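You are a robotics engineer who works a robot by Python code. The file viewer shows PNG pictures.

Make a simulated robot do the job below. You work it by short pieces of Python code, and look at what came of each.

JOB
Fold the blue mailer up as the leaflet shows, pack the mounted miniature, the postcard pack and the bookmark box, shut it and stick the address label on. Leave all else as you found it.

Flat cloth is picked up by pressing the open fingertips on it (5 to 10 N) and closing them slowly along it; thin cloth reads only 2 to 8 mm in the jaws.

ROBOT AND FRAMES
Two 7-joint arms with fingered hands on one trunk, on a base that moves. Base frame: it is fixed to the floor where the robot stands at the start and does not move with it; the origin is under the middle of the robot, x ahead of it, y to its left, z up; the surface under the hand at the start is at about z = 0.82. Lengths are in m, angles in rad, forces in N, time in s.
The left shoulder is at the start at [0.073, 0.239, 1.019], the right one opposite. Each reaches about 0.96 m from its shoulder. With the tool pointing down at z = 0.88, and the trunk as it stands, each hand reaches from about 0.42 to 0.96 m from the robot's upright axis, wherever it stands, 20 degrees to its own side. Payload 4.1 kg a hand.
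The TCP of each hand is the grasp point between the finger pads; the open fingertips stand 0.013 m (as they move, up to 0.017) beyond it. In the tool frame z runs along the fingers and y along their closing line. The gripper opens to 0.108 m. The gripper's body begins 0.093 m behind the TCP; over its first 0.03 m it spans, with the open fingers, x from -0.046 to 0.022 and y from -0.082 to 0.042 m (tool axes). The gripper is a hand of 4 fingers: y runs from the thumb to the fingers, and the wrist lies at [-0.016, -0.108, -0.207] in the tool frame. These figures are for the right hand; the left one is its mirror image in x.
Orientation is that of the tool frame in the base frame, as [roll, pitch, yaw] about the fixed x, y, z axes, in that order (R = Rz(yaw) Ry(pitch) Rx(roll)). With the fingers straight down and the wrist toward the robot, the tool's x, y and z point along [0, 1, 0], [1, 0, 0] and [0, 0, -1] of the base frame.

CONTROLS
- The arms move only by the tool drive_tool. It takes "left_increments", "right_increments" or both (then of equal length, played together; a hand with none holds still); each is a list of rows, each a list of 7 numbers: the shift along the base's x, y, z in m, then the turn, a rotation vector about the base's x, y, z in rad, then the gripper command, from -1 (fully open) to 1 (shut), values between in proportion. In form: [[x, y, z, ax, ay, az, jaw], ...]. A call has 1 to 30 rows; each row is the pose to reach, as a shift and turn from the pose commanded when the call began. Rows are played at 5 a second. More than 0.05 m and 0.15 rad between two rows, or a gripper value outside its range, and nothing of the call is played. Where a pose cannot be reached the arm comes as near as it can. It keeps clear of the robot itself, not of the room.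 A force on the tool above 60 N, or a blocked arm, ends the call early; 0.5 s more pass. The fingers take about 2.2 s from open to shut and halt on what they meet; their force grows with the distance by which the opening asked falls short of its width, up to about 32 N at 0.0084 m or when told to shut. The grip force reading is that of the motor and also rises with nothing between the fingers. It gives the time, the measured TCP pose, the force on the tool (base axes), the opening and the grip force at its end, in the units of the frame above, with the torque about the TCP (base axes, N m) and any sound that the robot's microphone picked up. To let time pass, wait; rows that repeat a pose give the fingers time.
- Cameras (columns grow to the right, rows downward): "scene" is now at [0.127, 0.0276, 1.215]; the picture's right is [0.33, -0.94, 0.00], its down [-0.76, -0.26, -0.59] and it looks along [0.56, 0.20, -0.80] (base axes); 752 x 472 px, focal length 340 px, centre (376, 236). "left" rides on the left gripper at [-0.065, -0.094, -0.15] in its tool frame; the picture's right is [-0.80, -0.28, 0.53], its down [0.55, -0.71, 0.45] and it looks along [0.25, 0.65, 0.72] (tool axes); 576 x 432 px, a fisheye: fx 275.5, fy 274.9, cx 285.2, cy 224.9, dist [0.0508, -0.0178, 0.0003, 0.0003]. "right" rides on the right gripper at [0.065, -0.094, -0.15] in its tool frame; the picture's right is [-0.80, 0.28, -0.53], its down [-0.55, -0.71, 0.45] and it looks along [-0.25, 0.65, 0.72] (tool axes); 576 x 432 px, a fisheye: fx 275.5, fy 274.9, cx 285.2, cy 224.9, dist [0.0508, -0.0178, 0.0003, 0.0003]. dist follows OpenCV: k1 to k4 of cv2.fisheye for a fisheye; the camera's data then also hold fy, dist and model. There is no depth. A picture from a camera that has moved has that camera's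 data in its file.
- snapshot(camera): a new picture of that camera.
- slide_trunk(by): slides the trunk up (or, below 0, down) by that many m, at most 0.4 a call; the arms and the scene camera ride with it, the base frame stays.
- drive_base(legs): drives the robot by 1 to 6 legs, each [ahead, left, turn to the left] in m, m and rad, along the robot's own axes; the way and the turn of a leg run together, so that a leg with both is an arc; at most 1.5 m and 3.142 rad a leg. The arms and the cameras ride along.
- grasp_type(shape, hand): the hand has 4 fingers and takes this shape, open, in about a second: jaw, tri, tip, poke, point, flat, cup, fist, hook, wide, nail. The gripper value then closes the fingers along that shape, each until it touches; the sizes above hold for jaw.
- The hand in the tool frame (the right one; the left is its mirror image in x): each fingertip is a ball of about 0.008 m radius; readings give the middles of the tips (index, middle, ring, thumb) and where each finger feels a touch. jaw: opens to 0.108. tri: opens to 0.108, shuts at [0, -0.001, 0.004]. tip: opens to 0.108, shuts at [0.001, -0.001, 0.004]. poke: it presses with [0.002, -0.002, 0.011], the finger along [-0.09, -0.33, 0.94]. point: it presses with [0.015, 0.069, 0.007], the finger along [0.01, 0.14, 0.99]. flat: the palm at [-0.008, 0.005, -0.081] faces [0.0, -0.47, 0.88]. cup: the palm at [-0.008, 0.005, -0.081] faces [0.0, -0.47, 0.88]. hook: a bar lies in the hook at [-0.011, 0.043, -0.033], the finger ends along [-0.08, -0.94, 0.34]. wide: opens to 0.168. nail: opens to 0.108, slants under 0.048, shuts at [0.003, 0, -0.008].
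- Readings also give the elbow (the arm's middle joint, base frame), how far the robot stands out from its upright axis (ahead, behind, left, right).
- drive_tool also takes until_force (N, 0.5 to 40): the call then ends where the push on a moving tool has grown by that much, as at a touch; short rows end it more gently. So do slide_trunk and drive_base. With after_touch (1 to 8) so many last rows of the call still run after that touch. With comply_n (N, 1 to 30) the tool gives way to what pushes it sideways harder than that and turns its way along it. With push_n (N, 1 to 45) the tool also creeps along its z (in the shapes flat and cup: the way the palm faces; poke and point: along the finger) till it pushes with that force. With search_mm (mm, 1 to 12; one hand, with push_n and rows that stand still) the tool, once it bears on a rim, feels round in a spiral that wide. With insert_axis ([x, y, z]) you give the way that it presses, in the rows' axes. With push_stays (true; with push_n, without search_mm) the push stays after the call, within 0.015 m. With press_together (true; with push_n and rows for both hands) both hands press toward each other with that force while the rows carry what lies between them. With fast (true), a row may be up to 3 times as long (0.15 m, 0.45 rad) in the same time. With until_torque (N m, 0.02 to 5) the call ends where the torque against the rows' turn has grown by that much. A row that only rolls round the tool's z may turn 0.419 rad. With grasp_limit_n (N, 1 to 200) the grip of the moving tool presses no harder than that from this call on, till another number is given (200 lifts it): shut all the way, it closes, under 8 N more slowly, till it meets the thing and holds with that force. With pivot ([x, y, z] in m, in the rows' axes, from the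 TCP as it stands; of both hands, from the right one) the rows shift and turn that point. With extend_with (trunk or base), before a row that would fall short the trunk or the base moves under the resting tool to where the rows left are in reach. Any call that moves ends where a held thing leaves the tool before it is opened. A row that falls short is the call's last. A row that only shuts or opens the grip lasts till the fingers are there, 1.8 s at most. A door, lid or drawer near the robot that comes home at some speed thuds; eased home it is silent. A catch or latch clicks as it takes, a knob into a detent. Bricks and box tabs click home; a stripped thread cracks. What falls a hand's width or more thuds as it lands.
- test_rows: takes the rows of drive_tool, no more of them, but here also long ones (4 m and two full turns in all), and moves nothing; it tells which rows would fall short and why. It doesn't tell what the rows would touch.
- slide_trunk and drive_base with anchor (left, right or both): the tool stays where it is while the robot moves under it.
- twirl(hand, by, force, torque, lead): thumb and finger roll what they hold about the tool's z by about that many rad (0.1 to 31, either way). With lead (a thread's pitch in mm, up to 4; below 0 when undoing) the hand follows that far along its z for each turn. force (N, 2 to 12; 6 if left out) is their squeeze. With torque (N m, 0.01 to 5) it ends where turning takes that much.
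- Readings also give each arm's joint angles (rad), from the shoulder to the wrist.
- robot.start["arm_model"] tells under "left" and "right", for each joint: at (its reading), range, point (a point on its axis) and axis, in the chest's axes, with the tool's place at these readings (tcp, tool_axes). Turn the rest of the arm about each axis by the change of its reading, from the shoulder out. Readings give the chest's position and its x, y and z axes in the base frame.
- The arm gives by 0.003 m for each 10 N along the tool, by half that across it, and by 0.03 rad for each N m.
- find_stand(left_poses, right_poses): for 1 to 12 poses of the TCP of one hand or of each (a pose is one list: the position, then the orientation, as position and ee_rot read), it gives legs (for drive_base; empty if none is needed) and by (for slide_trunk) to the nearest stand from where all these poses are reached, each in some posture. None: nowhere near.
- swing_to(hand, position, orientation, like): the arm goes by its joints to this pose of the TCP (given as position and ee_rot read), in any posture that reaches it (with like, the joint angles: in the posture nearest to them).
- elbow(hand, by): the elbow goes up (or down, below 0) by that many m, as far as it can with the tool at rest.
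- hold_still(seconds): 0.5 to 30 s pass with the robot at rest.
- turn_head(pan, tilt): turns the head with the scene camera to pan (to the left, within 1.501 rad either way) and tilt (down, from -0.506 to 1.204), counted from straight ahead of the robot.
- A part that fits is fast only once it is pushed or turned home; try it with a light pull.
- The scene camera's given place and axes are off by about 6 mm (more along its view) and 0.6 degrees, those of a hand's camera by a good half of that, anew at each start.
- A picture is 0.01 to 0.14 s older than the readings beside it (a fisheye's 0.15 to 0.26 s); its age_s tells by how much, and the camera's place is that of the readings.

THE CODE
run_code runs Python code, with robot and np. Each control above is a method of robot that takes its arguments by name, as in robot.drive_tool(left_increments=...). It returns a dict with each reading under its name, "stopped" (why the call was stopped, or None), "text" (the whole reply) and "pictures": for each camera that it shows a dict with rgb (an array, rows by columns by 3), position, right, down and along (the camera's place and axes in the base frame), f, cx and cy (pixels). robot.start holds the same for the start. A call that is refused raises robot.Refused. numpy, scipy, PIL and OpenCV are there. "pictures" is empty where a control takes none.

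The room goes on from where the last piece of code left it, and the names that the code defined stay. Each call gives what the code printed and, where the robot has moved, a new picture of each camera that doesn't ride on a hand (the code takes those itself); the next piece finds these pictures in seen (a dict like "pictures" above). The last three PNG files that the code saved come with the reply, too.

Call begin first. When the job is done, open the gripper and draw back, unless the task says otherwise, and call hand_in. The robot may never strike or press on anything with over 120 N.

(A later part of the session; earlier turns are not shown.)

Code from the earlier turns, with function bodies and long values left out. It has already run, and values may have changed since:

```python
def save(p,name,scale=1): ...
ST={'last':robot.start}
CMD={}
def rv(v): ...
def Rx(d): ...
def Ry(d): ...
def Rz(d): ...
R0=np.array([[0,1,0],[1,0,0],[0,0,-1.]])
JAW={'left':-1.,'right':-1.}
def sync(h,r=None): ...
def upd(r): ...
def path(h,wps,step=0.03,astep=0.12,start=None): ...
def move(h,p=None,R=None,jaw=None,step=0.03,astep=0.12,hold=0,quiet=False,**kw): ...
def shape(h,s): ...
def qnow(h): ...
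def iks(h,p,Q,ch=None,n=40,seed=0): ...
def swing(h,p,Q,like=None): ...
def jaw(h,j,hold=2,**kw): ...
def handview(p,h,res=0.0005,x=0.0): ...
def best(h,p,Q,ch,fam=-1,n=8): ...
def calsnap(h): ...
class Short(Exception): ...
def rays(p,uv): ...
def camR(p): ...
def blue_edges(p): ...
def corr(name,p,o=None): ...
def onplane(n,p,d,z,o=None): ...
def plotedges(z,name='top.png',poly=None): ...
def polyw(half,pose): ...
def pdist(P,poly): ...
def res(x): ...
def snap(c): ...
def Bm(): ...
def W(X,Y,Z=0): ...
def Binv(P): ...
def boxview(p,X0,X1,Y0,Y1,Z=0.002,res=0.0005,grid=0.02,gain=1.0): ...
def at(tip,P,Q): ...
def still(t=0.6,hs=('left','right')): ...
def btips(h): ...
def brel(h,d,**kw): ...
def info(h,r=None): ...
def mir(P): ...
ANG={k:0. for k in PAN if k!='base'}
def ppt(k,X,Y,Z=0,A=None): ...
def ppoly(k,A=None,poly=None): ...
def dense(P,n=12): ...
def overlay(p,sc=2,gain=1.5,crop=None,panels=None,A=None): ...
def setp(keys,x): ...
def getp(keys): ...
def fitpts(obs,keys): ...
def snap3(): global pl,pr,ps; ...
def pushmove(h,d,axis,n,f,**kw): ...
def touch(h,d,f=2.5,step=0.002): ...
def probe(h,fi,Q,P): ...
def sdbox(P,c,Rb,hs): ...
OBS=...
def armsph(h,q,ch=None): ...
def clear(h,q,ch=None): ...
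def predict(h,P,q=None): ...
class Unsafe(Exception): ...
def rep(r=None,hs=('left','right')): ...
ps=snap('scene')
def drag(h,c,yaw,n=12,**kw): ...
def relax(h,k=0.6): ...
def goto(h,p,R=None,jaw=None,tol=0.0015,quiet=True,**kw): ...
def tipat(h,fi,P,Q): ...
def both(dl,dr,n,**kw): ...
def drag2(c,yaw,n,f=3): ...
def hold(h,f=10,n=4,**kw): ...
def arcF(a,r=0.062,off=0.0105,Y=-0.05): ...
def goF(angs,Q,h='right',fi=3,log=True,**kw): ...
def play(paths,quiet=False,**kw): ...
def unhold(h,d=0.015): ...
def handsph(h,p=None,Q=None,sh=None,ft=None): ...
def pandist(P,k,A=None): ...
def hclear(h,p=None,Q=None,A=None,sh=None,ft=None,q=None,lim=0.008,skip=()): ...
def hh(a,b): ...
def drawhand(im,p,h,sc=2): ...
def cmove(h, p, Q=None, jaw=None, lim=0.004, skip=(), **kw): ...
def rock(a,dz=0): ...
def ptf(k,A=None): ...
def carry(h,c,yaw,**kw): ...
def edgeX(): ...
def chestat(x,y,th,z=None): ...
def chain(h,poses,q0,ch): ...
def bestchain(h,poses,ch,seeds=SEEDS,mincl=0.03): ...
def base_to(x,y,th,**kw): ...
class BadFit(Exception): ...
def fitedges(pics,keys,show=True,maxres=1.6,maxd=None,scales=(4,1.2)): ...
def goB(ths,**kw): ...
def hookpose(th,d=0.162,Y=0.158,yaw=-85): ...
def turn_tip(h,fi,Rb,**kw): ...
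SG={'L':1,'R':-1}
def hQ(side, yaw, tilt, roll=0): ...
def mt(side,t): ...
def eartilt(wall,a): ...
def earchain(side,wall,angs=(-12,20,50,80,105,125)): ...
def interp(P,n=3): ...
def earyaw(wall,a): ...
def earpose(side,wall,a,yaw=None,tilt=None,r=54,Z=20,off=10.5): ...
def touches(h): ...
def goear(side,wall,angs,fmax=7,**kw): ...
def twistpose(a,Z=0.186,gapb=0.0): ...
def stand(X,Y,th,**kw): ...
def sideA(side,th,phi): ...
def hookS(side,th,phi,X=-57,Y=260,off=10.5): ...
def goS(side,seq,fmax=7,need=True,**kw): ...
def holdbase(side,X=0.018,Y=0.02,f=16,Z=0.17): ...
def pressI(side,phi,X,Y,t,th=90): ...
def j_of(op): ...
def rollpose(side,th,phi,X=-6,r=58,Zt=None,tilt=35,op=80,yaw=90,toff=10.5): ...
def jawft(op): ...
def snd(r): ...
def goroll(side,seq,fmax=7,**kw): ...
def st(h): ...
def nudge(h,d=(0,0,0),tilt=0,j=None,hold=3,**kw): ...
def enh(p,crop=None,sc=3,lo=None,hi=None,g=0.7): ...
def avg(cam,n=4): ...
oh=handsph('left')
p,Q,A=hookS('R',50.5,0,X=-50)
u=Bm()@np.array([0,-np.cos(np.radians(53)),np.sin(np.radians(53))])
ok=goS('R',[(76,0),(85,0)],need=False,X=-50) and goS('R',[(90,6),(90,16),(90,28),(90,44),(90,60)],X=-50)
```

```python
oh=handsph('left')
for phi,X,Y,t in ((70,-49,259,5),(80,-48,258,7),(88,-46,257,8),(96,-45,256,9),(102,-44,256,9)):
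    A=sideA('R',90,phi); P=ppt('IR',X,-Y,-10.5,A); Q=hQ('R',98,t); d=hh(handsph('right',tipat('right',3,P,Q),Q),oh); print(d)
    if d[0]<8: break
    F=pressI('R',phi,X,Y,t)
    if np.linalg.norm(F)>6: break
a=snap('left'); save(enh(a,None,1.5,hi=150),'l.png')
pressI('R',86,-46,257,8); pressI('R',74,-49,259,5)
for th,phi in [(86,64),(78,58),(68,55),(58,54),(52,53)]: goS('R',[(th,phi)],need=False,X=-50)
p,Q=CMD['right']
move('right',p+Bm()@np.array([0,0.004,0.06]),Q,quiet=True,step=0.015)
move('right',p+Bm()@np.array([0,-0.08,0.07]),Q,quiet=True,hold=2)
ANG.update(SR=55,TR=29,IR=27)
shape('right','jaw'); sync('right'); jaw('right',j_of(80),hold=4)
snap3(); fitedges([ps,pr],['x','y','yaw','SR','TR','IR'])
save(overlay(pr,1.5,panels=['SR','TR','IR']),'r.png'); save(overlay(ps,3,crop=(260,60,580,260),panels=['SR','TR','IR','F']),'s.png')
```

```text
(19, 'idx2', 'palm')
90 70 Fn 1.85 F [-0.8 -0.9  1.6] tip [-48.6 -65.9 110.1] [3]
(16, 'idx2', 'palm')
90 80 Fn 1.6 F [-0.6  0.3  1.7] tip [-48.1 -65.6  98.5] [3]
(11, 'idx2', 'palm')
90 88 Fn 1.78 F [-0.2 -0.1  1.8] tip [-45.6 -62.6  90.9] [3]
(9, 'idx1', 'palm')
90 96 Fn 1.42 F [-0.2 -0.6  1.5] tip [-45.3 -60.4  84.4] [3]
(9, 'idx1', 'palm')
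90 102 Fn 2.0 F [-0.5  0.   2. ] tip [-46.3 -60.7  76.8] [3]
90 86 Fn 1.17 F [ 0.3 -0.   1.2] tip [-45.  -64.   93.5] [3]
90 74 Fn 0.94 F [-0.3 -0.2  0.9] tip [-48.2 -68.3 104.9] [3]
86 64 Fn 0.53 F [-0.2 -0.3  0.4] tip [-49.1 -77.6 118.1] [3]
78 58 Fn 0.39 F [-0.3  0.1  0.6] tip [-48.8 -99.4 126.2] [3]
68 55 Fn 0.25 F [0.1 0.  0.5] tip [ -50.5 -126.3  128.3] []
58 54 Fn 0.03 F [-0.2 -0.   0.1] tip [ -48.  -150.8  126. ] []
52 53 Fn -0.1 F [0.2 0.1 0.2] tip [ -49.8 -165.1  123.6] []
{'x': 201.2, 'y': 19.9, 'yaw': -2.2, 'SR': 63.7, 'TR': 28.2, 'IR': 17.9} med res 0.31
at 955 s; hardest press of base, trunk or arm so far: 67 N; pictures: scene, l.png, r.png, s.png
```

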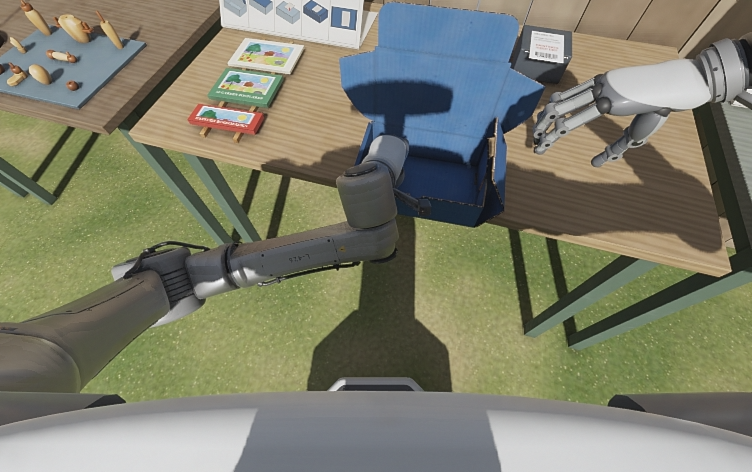

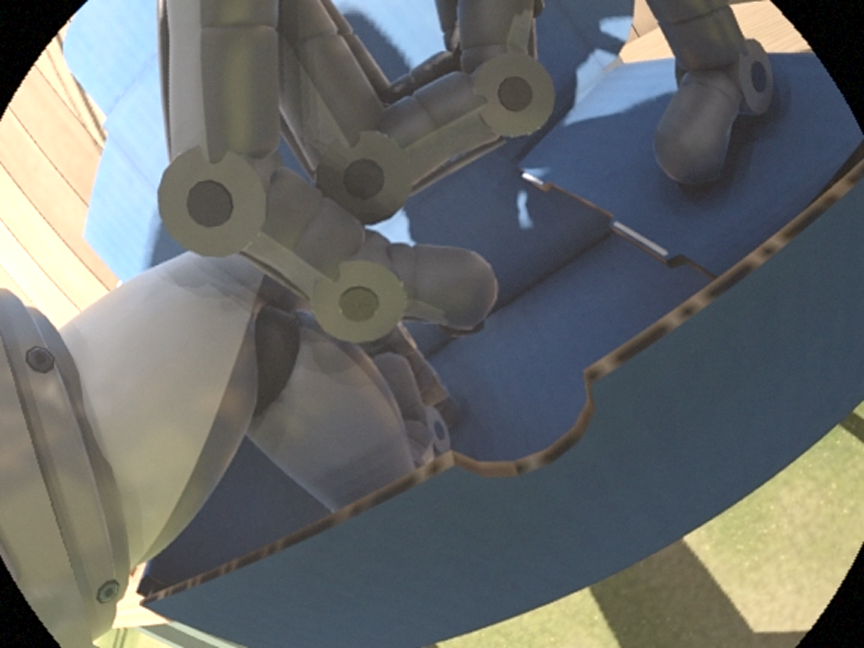

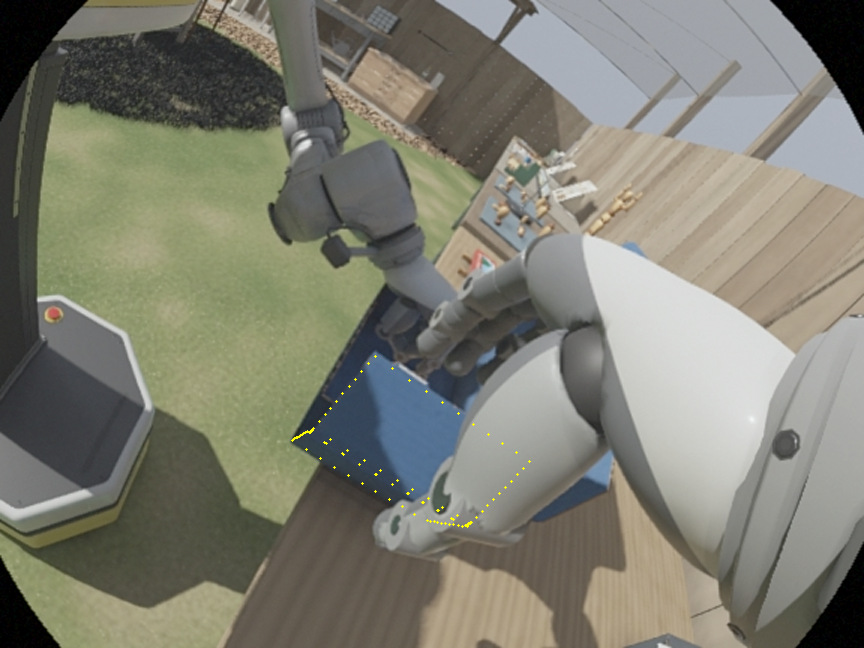

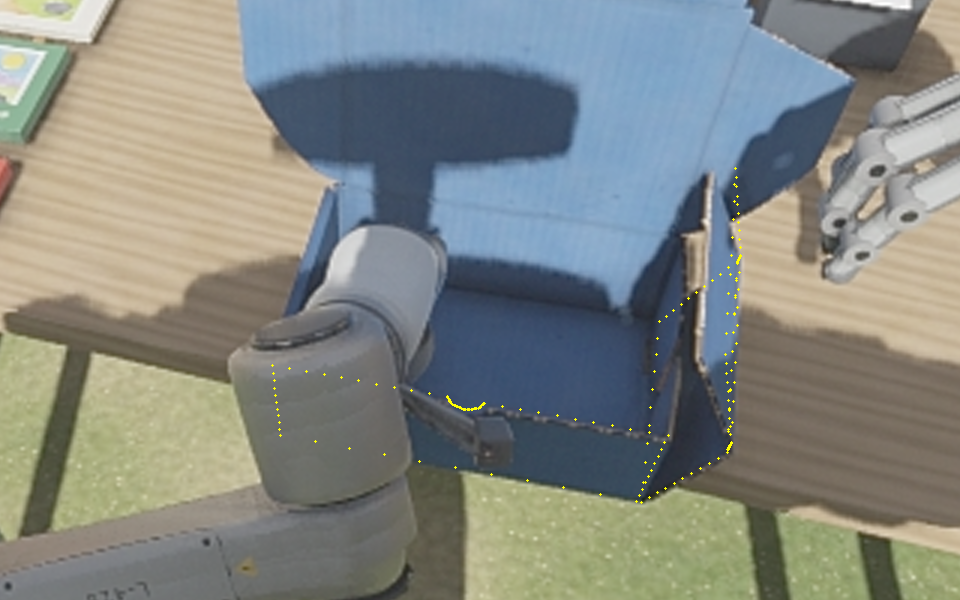

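```python
ANG.update(TR=30,IR=26)
jaw('right',JAW['right'],hold=1,grasp_limit_n=14)
p,Q,op,A,t,ft=rollpose('R',62,56,X=-4)
cmove('right',p+Bm()@np.array([0,-0.03,0.03]),Q)
cmove('right',p+Bm()@np.array([0,-0.012,0.005]),Q,exact=True)
ok=goroll('R',[(66,60,None),(76,66,None),(85,72,None),(90,80,None),(90,90,None),(90,100,38),(90,110,36),(90,120,34),(90,130,32),(90,142,30),(90,153,27)],X=-4)
snap3(); save(enh(pl,(336,20,576,260),4,hi=100),'l.png'); save(overlay(pr,1.5,panels=['SR','TR','IR','F']),'r.png')
```

```text
66 60 F [ 0.2  0.1 -0.3] gap 0.0828 gf 0.0 mid [   6.4 -124.2  130.9] th [   1.3 -203.4   76.3] [] [] 
76 66 F [ 0.6 -0.3  0.4] gap 0.0828 gf 0.2 mid [  6.  -96.4 125.5] th [   0.9 -175.7   70.9] [] [] 
85 72 F [ 0.  -0.2  0.2] gap 0.0828 gf 0.0 mid [  5.4 -74.  115.6] th [   0.4 -153.3   61.1] [1] [] 
90 80 F [ 0.2 -0.2  0.2] gap 0.0828 gf 0.0 mid [  5.4 -60.6 101.9] th [   0.4 -139.9   47.4] [1] [] 
90 90 F [-0.1 -0.3  0.9] gap 0.0827 gf 0.0 mid [  5.5 -59.5  90.6] th [  -0.4 -137.    36.8] [1] [] 
90 100 F [-0.1  0.1  0.8] gap 0.0753 gf 4.6 mid [  5.9 -53.4  81.8] th [  -0.3 -131.2   41.4] [1, 3] [] 
R box [ -5.  -97.4  56.9] F [0.43, -0.32, 0.88] T [0.01, -0.01, 0.0] gap 0.0665 gf 5.3 err [0. 0. 0.]
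STOPPED stopped in row 4 (right hand): the held thing left the tool; the commanded pose is now the measured one
   left_touch: [[-0.0044, 0.006, 0.0114], -, -, -] | right_touch: [[0.0081, 0.0378, 0.01], [-0.0084, 0.0414, 0.0137], -, [-0.0041, -0.0317, 0.0057]]
90 110 F [ 0.4 -0.3  0.9] gap 0.0665 gf 5.3 mid [  4.6 -56.8  70. ] th [  -0.9 -131.8   38.5] [0, 1, 3] [] stopped in row 4 (right hand): the held thing left the tool; the commanded pose is now the measured one
stop
at 967 s; hardest press of base, trunk or arm so far: 67 N; pictures: scene, l.png, r.png
```

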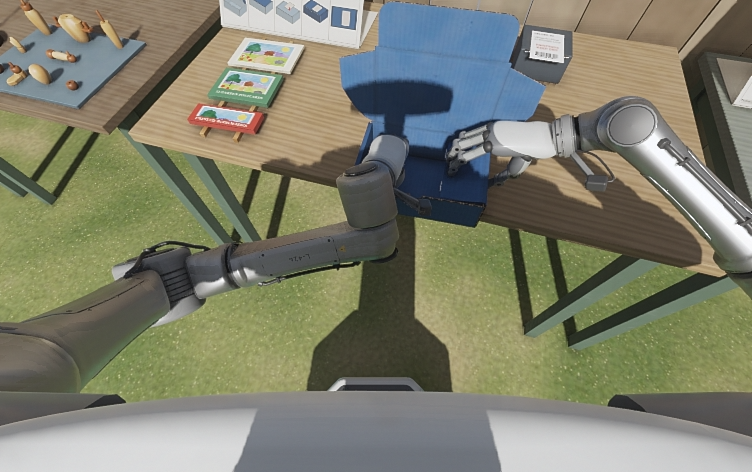

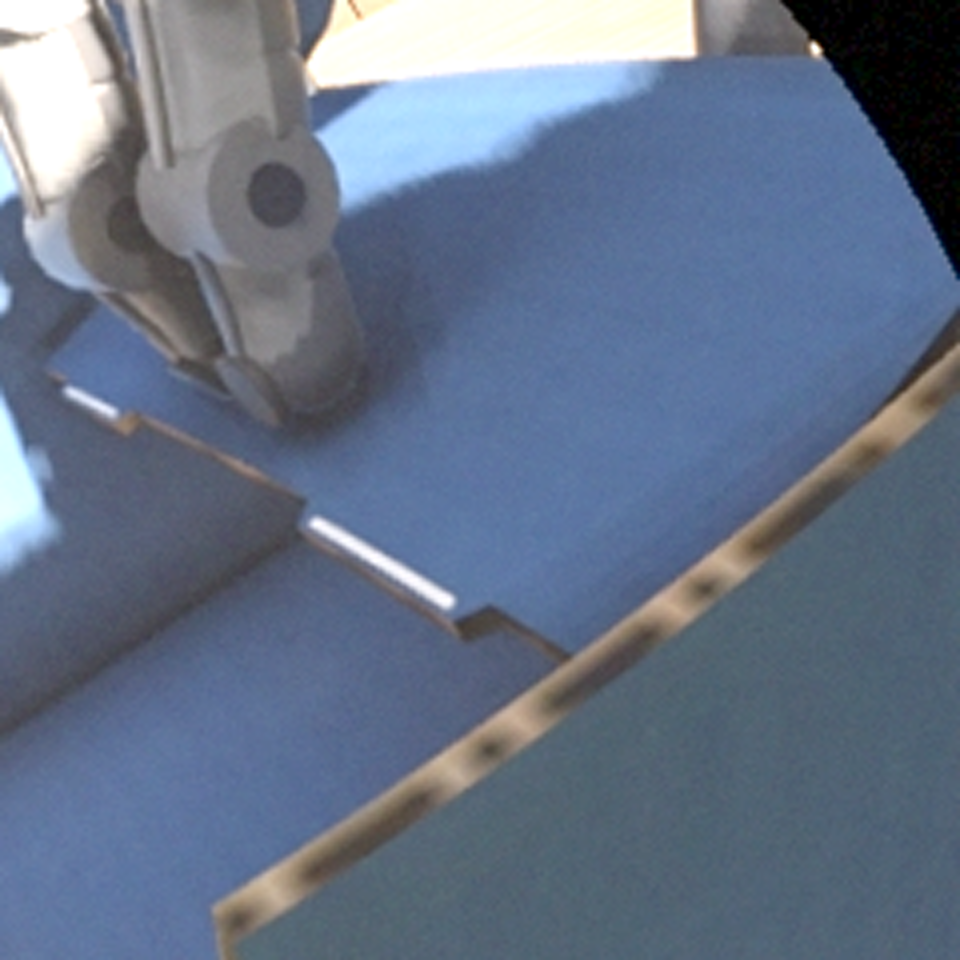

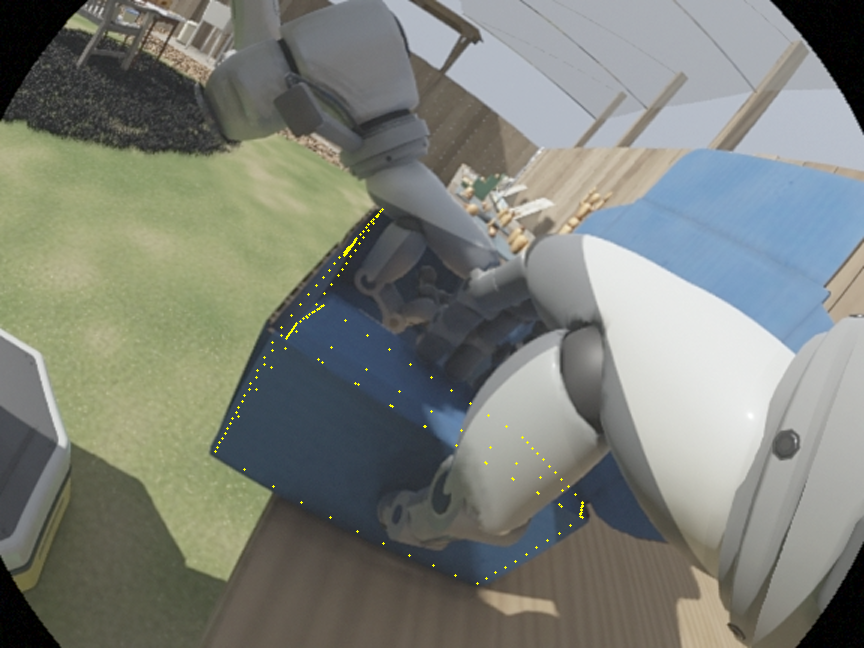

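```python
for s_ in [(90,120,34),(90,130,32),(90,141,30),(90,151,27),(90,159,25)]:
    ok=goroll('R',[s_],X=-4,r=57)
    if not ok and 'left the tool' not in (ST['last']['stopped'] or ''): break
    if not touches('right'): break
snap3(); save(enh(pl,(336,20,576,260),4,hi=100),'l.png')
```

```text
90 120 F [-0.1 -1.4  1.4] gap 0.0566 gf 1.4 mid [  7.  -62.1  61.1] th [  -0.6 -131.2   38.8] [0, 1, 3] [] 
90 130 F [ 0.4 -2.2  2. ] gap 0.0502 gf 1.6 mid [  7.  -65.7  50.4] th [  -1.  -130.8   36.4] [0, 1, 3] [] 
90 141 F [ 0.4 -1.5  2.6] gap 0.0436 gf 3.5 mid [  7.5 -72.7  41.4] th [  -0.8 -129.9   34.7] [0, 1, 3] [] 
90 151 F [ 0.9 -5.2  4.5] gap 0.0356 gf 2.7 mid [  6.4 -81.3  35. ] th [  -2.8 -130.9   33. ] [0, 3] [] 
90 159 F [ 0.3 -5.7  2.7] gap 0.0295 gf 4.9 mid [  6.7 -87.1  31.4] th [  -0.6 -127.9   31.5] [0, 3] []
at 974 s; hardest press of base, trunk or arm so far: 67 N; pictures: scene, l.png
```

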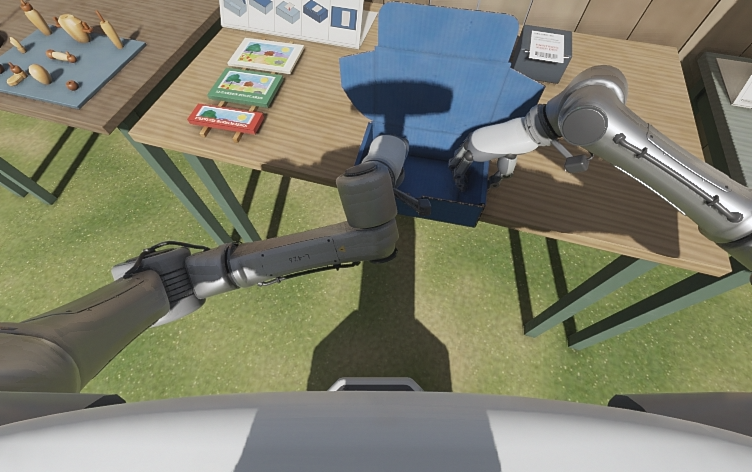

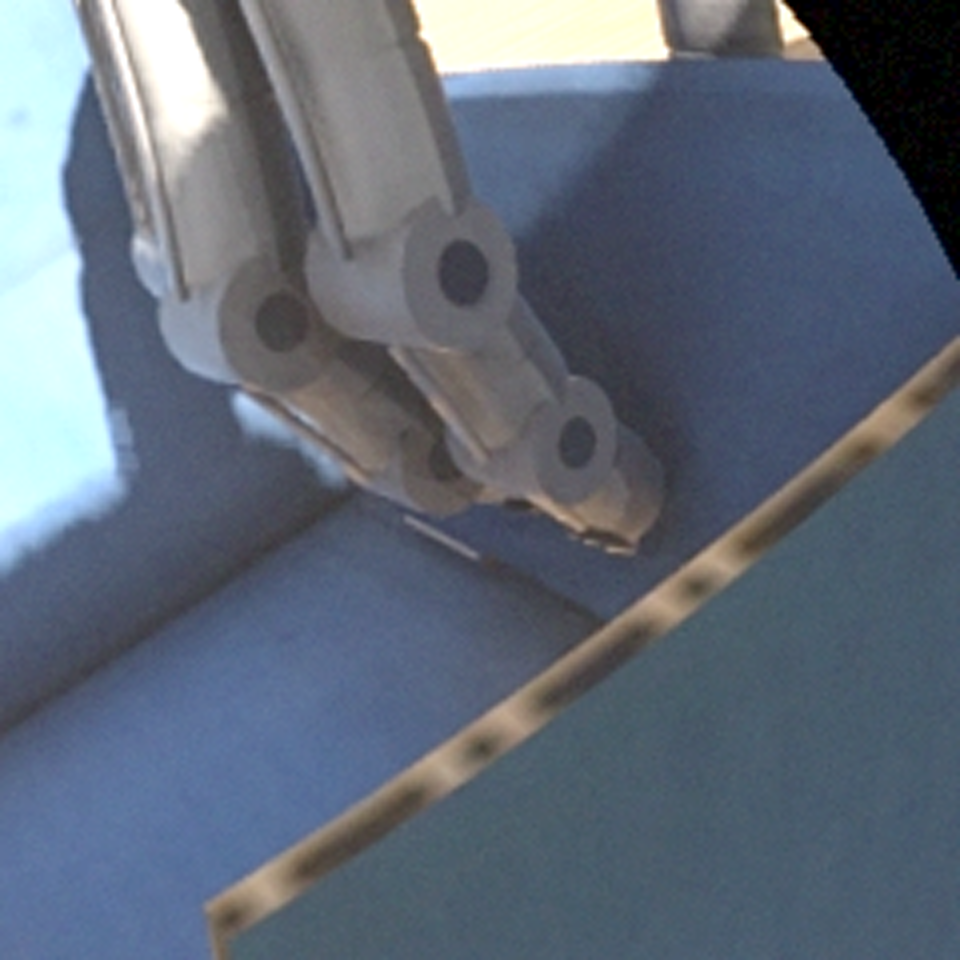

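```python
def centre(h,n=2):
    for _ in range(n):
        F=np.array(ST['last'].get(h+'_mean force',ST['last'][h+'_force']))@Bm()
        if abs(F[1])<1.5 and abs(F[2])<1.5: break
        nudge(h,(0,np.clip(F[1]*0.5,-3,3),np.clip(F[2]*0.4,-2,2)),hold=2)
nudge('right',(0,-3,1),tilt=1)
for g in (14,19,24,28,32):
    r=jaw('right',1.0,hold=4,grasp_limit_n=g); print(g,end=' '); st('right'); centre('right',1)
    if r['right_finger_gap']<0.012: break
a1=avg('left',2); save(enh(a1,(336,20,576,260),4,hi=100),'l.png')
```

```text
F [1.1 0.  0.7] T [ 0.02 -0.03  0.04] gap 0.0297 gf 1.0 mid [  4.7 -86.7  31.1] th [  -2.7 -132.3   30.1] [2, 3] [] 
14 F [ 0.8 -2.1  0.3] T [-0.01 -0.01  0.04] gap 0.0252 gf 13.9 mid [  7.8 -92.3  31.7] th [  -3.4 -129.3   30. ] [0, 1, 2, 3] [] 
F [ 1.  -2.3 -0.2] T [-0.04 -0.01  0.05] gap 0.0249 gf 14.0 mid [  7.5 -92.6  31.8] th [  -3.7 -129.7   30.1] [0, 1, 2, 3] [] 
19 F [ 1.4 -3.   0.1] T [ 0.02 -0.01  0.01] gap 0.0228 gf 19.1 mid [  7.3 -93.2  30.2] th [  -2.2 -129.6   29.1] [0, 1, 2, 3] [] 
F [1.8 0.2 1.1] T [0.04 0.02 0.05] gap 0.0229 gf 19.6 mid [  6.  -93.9  32. ] th [  -3.5 -130.3   30.9] [0, 1, 2, 3] [] 
24 F [ 1.8 -0.2  1.4] T [0.02 0.   0.03] gap 0.0207 gf 24.3 mid [  8.2 -97.   30.4] th [  -1.8 -130.8   30.4] [0, 1, 2, 3] [] 
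28 F [ 2.1 -2.7  1.9] T [ 0.01 -0.05  0.11] gap 0.0189 gf 28.4 mid [  5.4 -98.6  32.7] th [  -4.  -128.6   30.8] [0, 1, 2, 3] [] 
F [ 1.8 -2.  -0.1] T [ 0.04 -0.09  0.07] gap 0.0183 gf 28.1 mid [   5.1 -100.4   32.4] th [  -3.7 -128.4   31. ] [0, 1, 2, 3] [] 
32 F [ 0.8 -4.7  0.3] T [-0.04  0.01  0.07] gap 0.0101 gf 31.9 mid [   5.1 -106.    31.7] th [  -5.9 -125.4   30.6] [0, 1, 2, 3] ['heard: click, click'] 
F [-0.1 -0.5  0.1] T [0.01 0.04 0.01] gap 0.01 gf 32.2 mid [   5.2 -108.    31.7] th [  -5.5 -128.3   31.9] [0, 1, 2, 3] ['heard: click, click, click, click']
at 987 s; hardest press of base, trunk or arm so far: 67 N; pictures: scene, l.png
```

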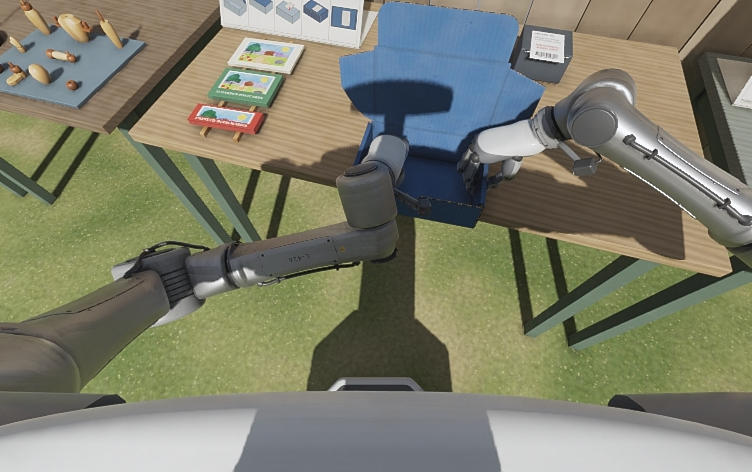

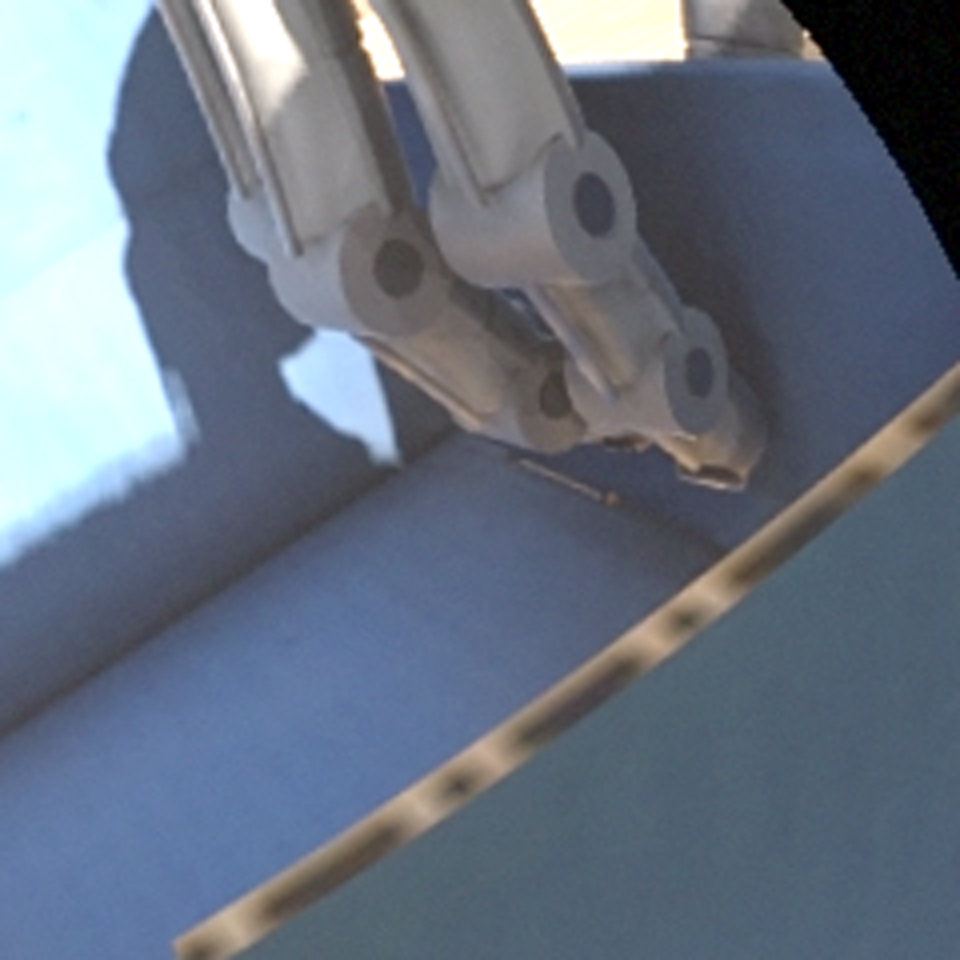

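```python
nudge('right',(0,0,-2),hold=3)
for op in (12,20,34):
    r=jaw('right',j_of(op),hold=4); print(op,end=' '); st('right')
a1=avg('left',2); save(enh(a1,(336,20,576,260),4,hi=100),'l0.png')
ANG.update(SR=90,TR=90,IR=90,eFR=90,eBR=90)
jaw('right',JAW['right'],hold=1,grasp_limit_n=18)
p,Q=CMD['right']
move('right',p+[0,0,0.09],Q,quiet=True,step=0.02)
cmove('right',W(0.0,-0.25,0.16),hQ('R',45,10))
unhold('left')
p,Q=CMD['left']; cmove('left',p+[0,0,0.12],Q,lim=0.002)
cmove('left',W(-0.02,0.14,0.19),hQ('L',10,15))
cmove('left',W(0.0,0.25,0.17),hQ('L',45,10),hold=2)
shape('left','jaw'); sync('left')
snap3()
fitedges([ps,pl,pr],['x','y','yaw','F','B','lid','dL','dR','tuck'])
save(enh(avg('left',2),(200,0,560,330),3,hi=170),'l.png'); save(enh(avg('right',2),(16,0,376,330),3,hi=170),'r.png')
```

```text
F [ 1.8 -0.5  0. ] T [-0.02 -0.    0.05] gap 0.0098 gf 32.2 mid [   3.8 -106.9   32.2] th [  -5.5 -127.5   31.7] [0, 1, 2, 3] [] 
12 F [ 0.5  0.2 -0.3] T [0.01 0.04 0.01] gap 0.0103 gf 0.2 mid [   4.5 -103.    29.3] th [  -5.  -130.6   28.6] [] [] 
20 F [ 0.2  0.1 -0. ] T [0.03 0.01 0.03] gap 0.0168 gf 0.1 mid [  5.4 -99.4  30.3] th [  -4.2 -135.2   28.2] [] [] 
34 F [ 0.1  0.1 -0.2] T [ 0.   -0.02 -0.02] gap 0.034 gf 0.0 mid [  4.4 -91.7  30.8] th [  -2.8 -141.1   28.9] [] [] 
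{'x': 199.2, 'y': 21.1, 'yaw': -2.8, 'F': 89.6, 'B': 84.5, 'lid': 2.8, 'dL': -0.2, 'dR': 3.6, 'tuck': 1.4} med res 0.63
at 1003 s; hardest press of base, trunk or arm so far: 67 N; pictures: scene, l0.png, l.png, r.png
```

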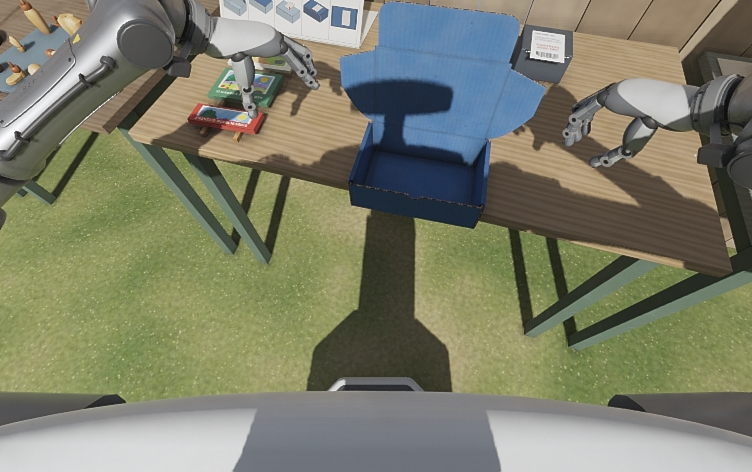

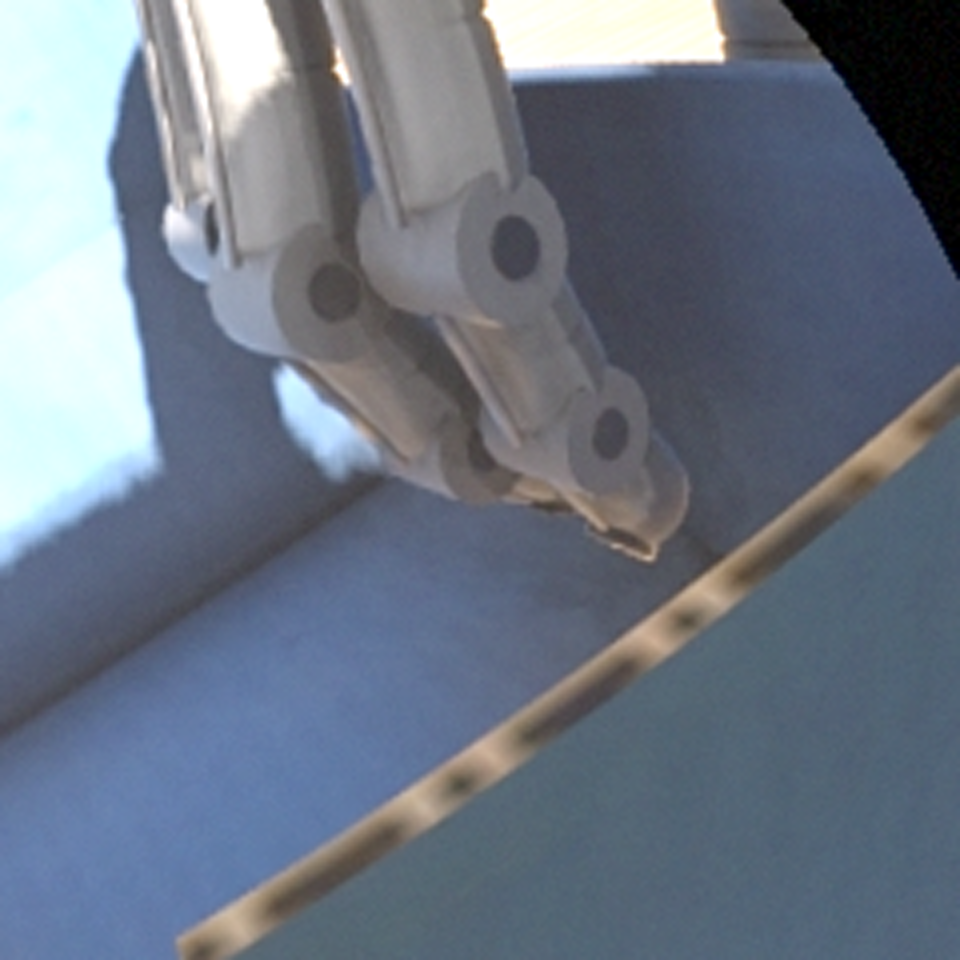

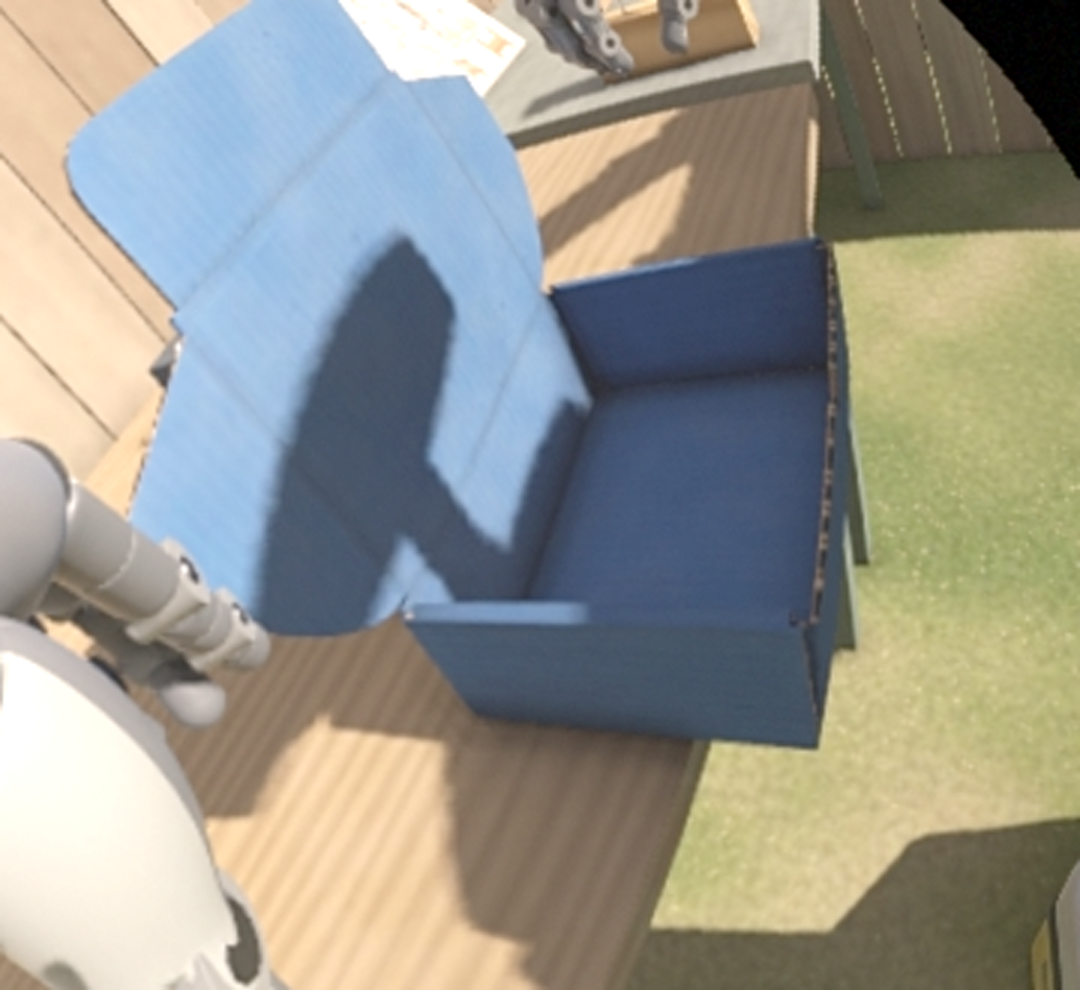

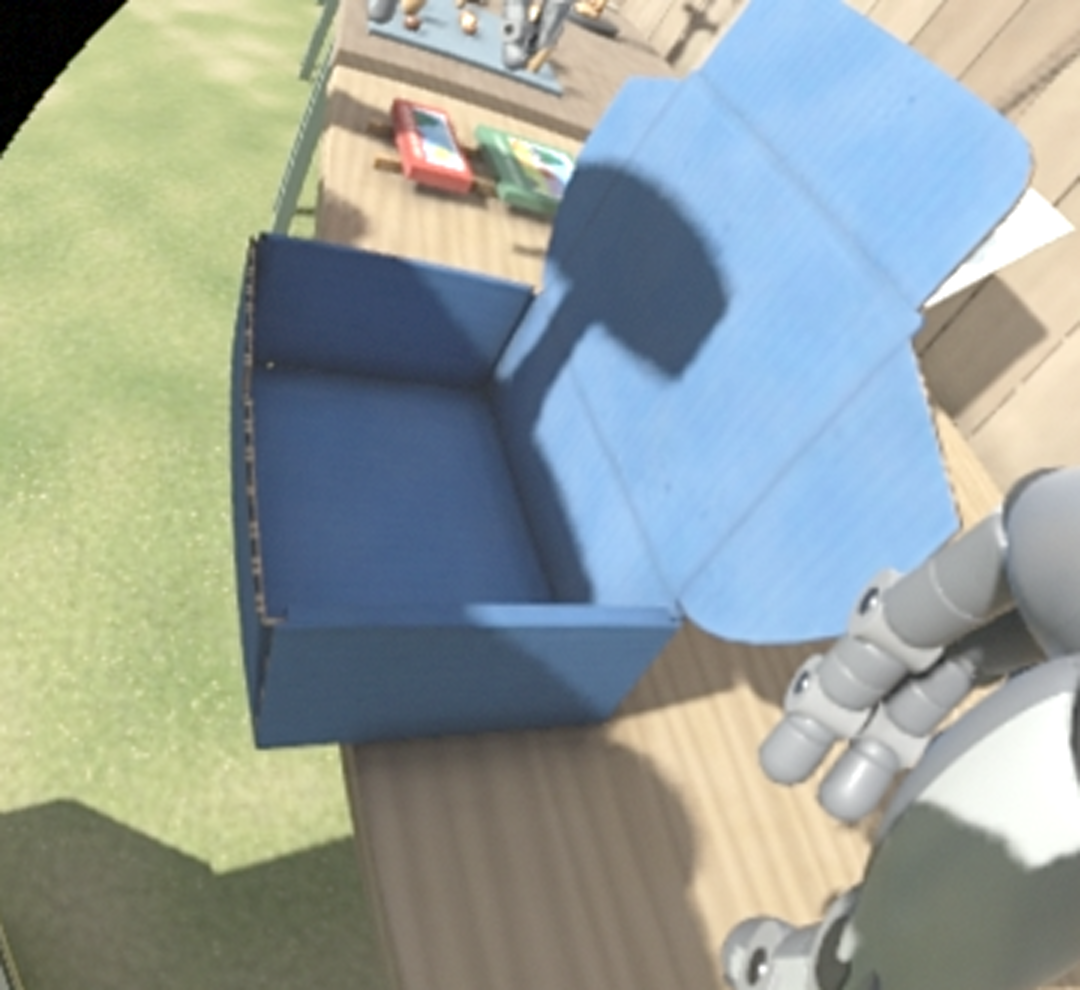

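```python
print(OBS)
cmove('left',W(0.02,0.27,0.17),hQ('L',45,10))
cmove('right',W(0.0,-0.27,0.17),hQ('R',45,10))
stand(-0.60,0.0,0.0,anchor='both'); sync('left'); sync('right')
print(ST['last']['robot x, y, heading'],qnow('left'),qnow('right'))
snap3(); fitedges([ps,pl,pr],['x','y','yaw','F','B','lid'])
```

```text
{'table': (array([0.516 , 0.0353, 0.791 ]), array([[ 0.9954,  0.0962,  0.    ],
       [-0.0962,  0.9954,  0.    ],
       [ 0.    , -0.    ,  1.    ]]), array([0.3448, 1.5   , 0.03  ])), 'fence': (array([ 0.9787, -0.0094,  0.821 ]), array([[ 0.9954,  0.0962,  0.    ],
       [-0.0962,  0.9954,  0.    ],
       [ 0.    , -0.    ,  1.    ]]), array([0.1, 2. , 1.5])), 'leaflet': (array([0.7378, 0.4328, 0.953 ]), array([[-0.0849,  0.4972, -0.8635],
       [-0.9964, -0.0424,  0.0736],
       [ 0.    ,  0.8666,  0.499 ]]), array([0.21  , 0.1523, 0.003 ])), 'disp': (array([ 0.645, -0.235,  0.861]), array([[ 0.9954,  0.0962,  0.    ],
       [-0.0962,  0.9954,  0.    ],
       [ 0.    , -0.    ,  1.    ]]), array([0.075, 0.065, 0.04 ])), 'items': (array([0.44, 0.48, 0.84]), array([[ 0.9954,  0.0962,  0.    ],
       [-0.0962,  0.9954,  0.    ],
       [ 0.    , -0.    ,  1.    ]]), array([0.19 , 0.09 , 0.022]))}
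base [-0.3996, 0.0442, -0.052] None
[-0.3996, 0.0442, -0.052] [ 0.539  1.133 -0.374  2.108  1.295 -1.061  0.075] [ 0.525  1.11  -0.374  2.168  1.257 -1.087  0.127]
{'x': 199.4, 'y': 20.8, 'yaw': -2.7, 'F': 89.7, 'B': 84.5, 'lid': 3.2} med res 0.53
at 1008 s; hardest press of base, trunk or arm so far: 67 N; pictures: scene
```

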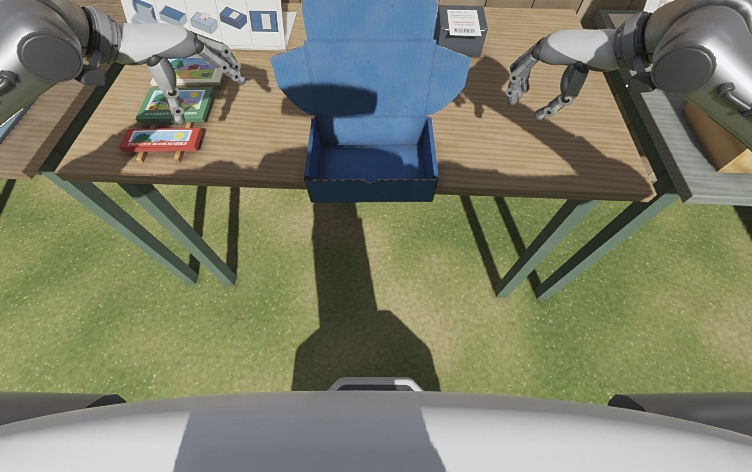

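```python
Q=Bm()@R0
cmove('right',W(-0.06,-0.12,0.17),hQ('R',15,5))
cmove('right',W(-0.078,0.012,0.13),Q)
cmove('right',W(-0.078,0.012,0.052),Q,exact=True,lim=0.002)
jaw('right',1.0,hold=6,grasp_limit_n=14); st('right')
carry('right',(0.28,0.03),np.radians(-5.5),step=0.012,quiet=True); st('right')
jaw('right',j_of(34),hold=4)
move('right',CMD['right'][0]+[0,0,0.085],quiet=True)
cmove('right',W(-0.06,-0.14,0.17),hQ('R',15,5))
cmove('right',W(-0.04,-0.27,0.17),hQ('R',45,10),hold=2)
snap3(); fitedges([ps,pl,pr],['x','y','yaw','F','B','lid'])
print(edgeX())
```

```text
F [0.2 0.1 0.2] T [-0.    0.02  0.04] gap 0.0 gf 13.9 mid [-72.4   1.7  47.5] th [-87.1  12.7  47.7] [0, 1, 2, 3] [] 
F [ 0.1 -0.1  0.1] T [ 0.01 -0.04  0.  ] gap 0.0 gf 13.9 mid [-72.9   2.2  48.9] th [-86.7  13.3  47.5] [0, 1, 2, 3] [] 
{'x': 281.6, 'y': 25.9, 'yaw': -7.8, 'F': 91.7, 'B': 87.9, 'lid': -1.3} med res 0.51
-0.11318520543896067
at 1025 s; hardest press of base, trunk or arm so far: 67 N; pictures: scene
```

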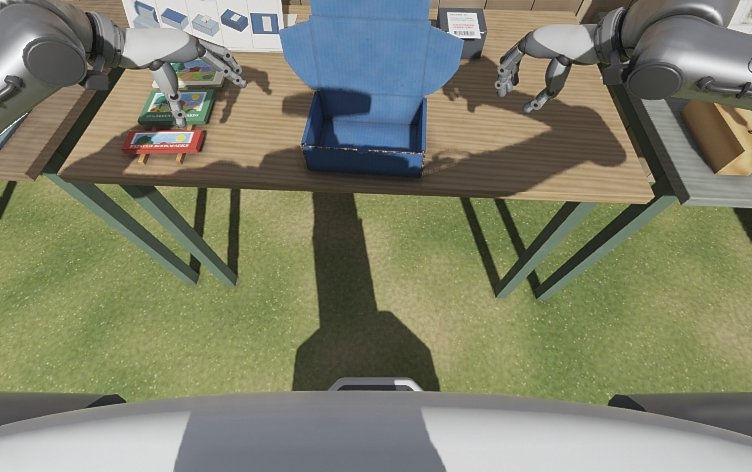

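```python
def stowpose(side,ahead=0.47,lat=0.30,z=1.03,yaw=35,tilt=10):
    x,y,th=ST['last']['robot x, y, heading']; s=SG[side]; Rb=rv([0,0,th])
    return np.array([x,y,0])+Rb@np.array([ahead,s*lat,z]),Rb@Rz(-s*yaw)@Ry(-tilt)@R0
cmove('right',*stowpose('R')); cmove('left',*stowpose('L'))
print(qnow('left'),qnow('right'))
base_to(-0.27,0.40,np.radians(-5.5))
upd(robot.turn_head(pan=0.0,tilt=0.75))
s1=avg('scene',3); l1=avg('left',2); r1=avg('right',2)
save(enh(s1,None,2,lo=0,hi=255,g=1),'s.png'); save(enh(l1,None,1.5,lo=0,hi=255,g=1),'l.png'); save(enh(r1,None,1.5,lo=0,hi=255,g=1),'r.png')
```

```text
Traceback (most recent call last):
  File "code50", line 13, in cmove
    return move(h,p,Q,jaw,**kw)
  File "code3", line 59, in move
    return play({h:P},quiet=quiet,**kw)
  File "code45", line 8, in play
    with contextlib.redirect_stdout(buf): r=_play3(paths,quiet=quiet,**kw)
                                            ~~~~~~^^^^^^^^^^^^^^^^^^^^^^^^
  File "code34", line 40, in play
    if e>0.004: raise Unsafe(f'{h} row {i} ik {e} {q}')
                ^^^^^^^^^^^^^^^^^^^^^^^^^^^^^^^^^^^^^^^
Unsafe: right row 5 ik 0.014029284772534607 [-0.5177  2.0074  0.1549  2.4833  0.7217 -0.2933  1.0037]
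at 1025 s; hardest press of base, trunk or arm so far: 67 N; pictures: none, as the robot has not moved
```

```python
for a,l,y in ((0.40,0.52,10),(0.36,0.55,0),(0.42,0.5,20)):
    p,Q=stowpose('R',a,l,1.03,y); o=predict('right',path('right',[(p,Q,None)])); print(a,l,y,o[-1][0].round(2),max(e for q,e in o))
cmove('right',*stowpose('R',0.40,0.52,1.03,10)); cmove('left',*stowpose('L',0.58,0.30,1.03,35))
print(qnow('left'),qnow('right'))
base_to(-0.27,0.40,np.radians(-5.5))
upd(robot.turn_head(pan=0.0,tilt=0.75))
s1=avg('scene',3); l1=avg('left',2); r1=avg('right',2)
save(enh(s1,None,2,lo=0,hi=255,g=1),'s.png'); save(enh(l1,None,1.5,lo=0,hi=255,g=1),'l.png'); save(enh(r1,None,1.5,lo=0,hi=255,g=1),'r.png')
```

```text
0.4 0.52 10 [ 0.94  2.32 -1.68  2.33  0.32  0.02  1.31] 0.00012737727208981641
0.36 0.55 0 [ 1.06  2.43 -1.86  2.31 -0.03  0.01  1.67] 0.00016935240448773408
0.42 0.5 20 [ 0.48  2.31 -1.2   2.37  1.08  0.13  0.6 ] 9.351436467902463e-05
[ 0.435  1.227 -0.276  2.271  1.185 -1.084  0.337] [ 0.934  2.325 -1.67   2.335  0.375  0.021  1.255]
base [-0.2668, 0.4073, -0.095] None
at 1033 s; hardest press of base, trunk or arm so far: 67 N; pictures: scene, s.png, l.png, r.png
```

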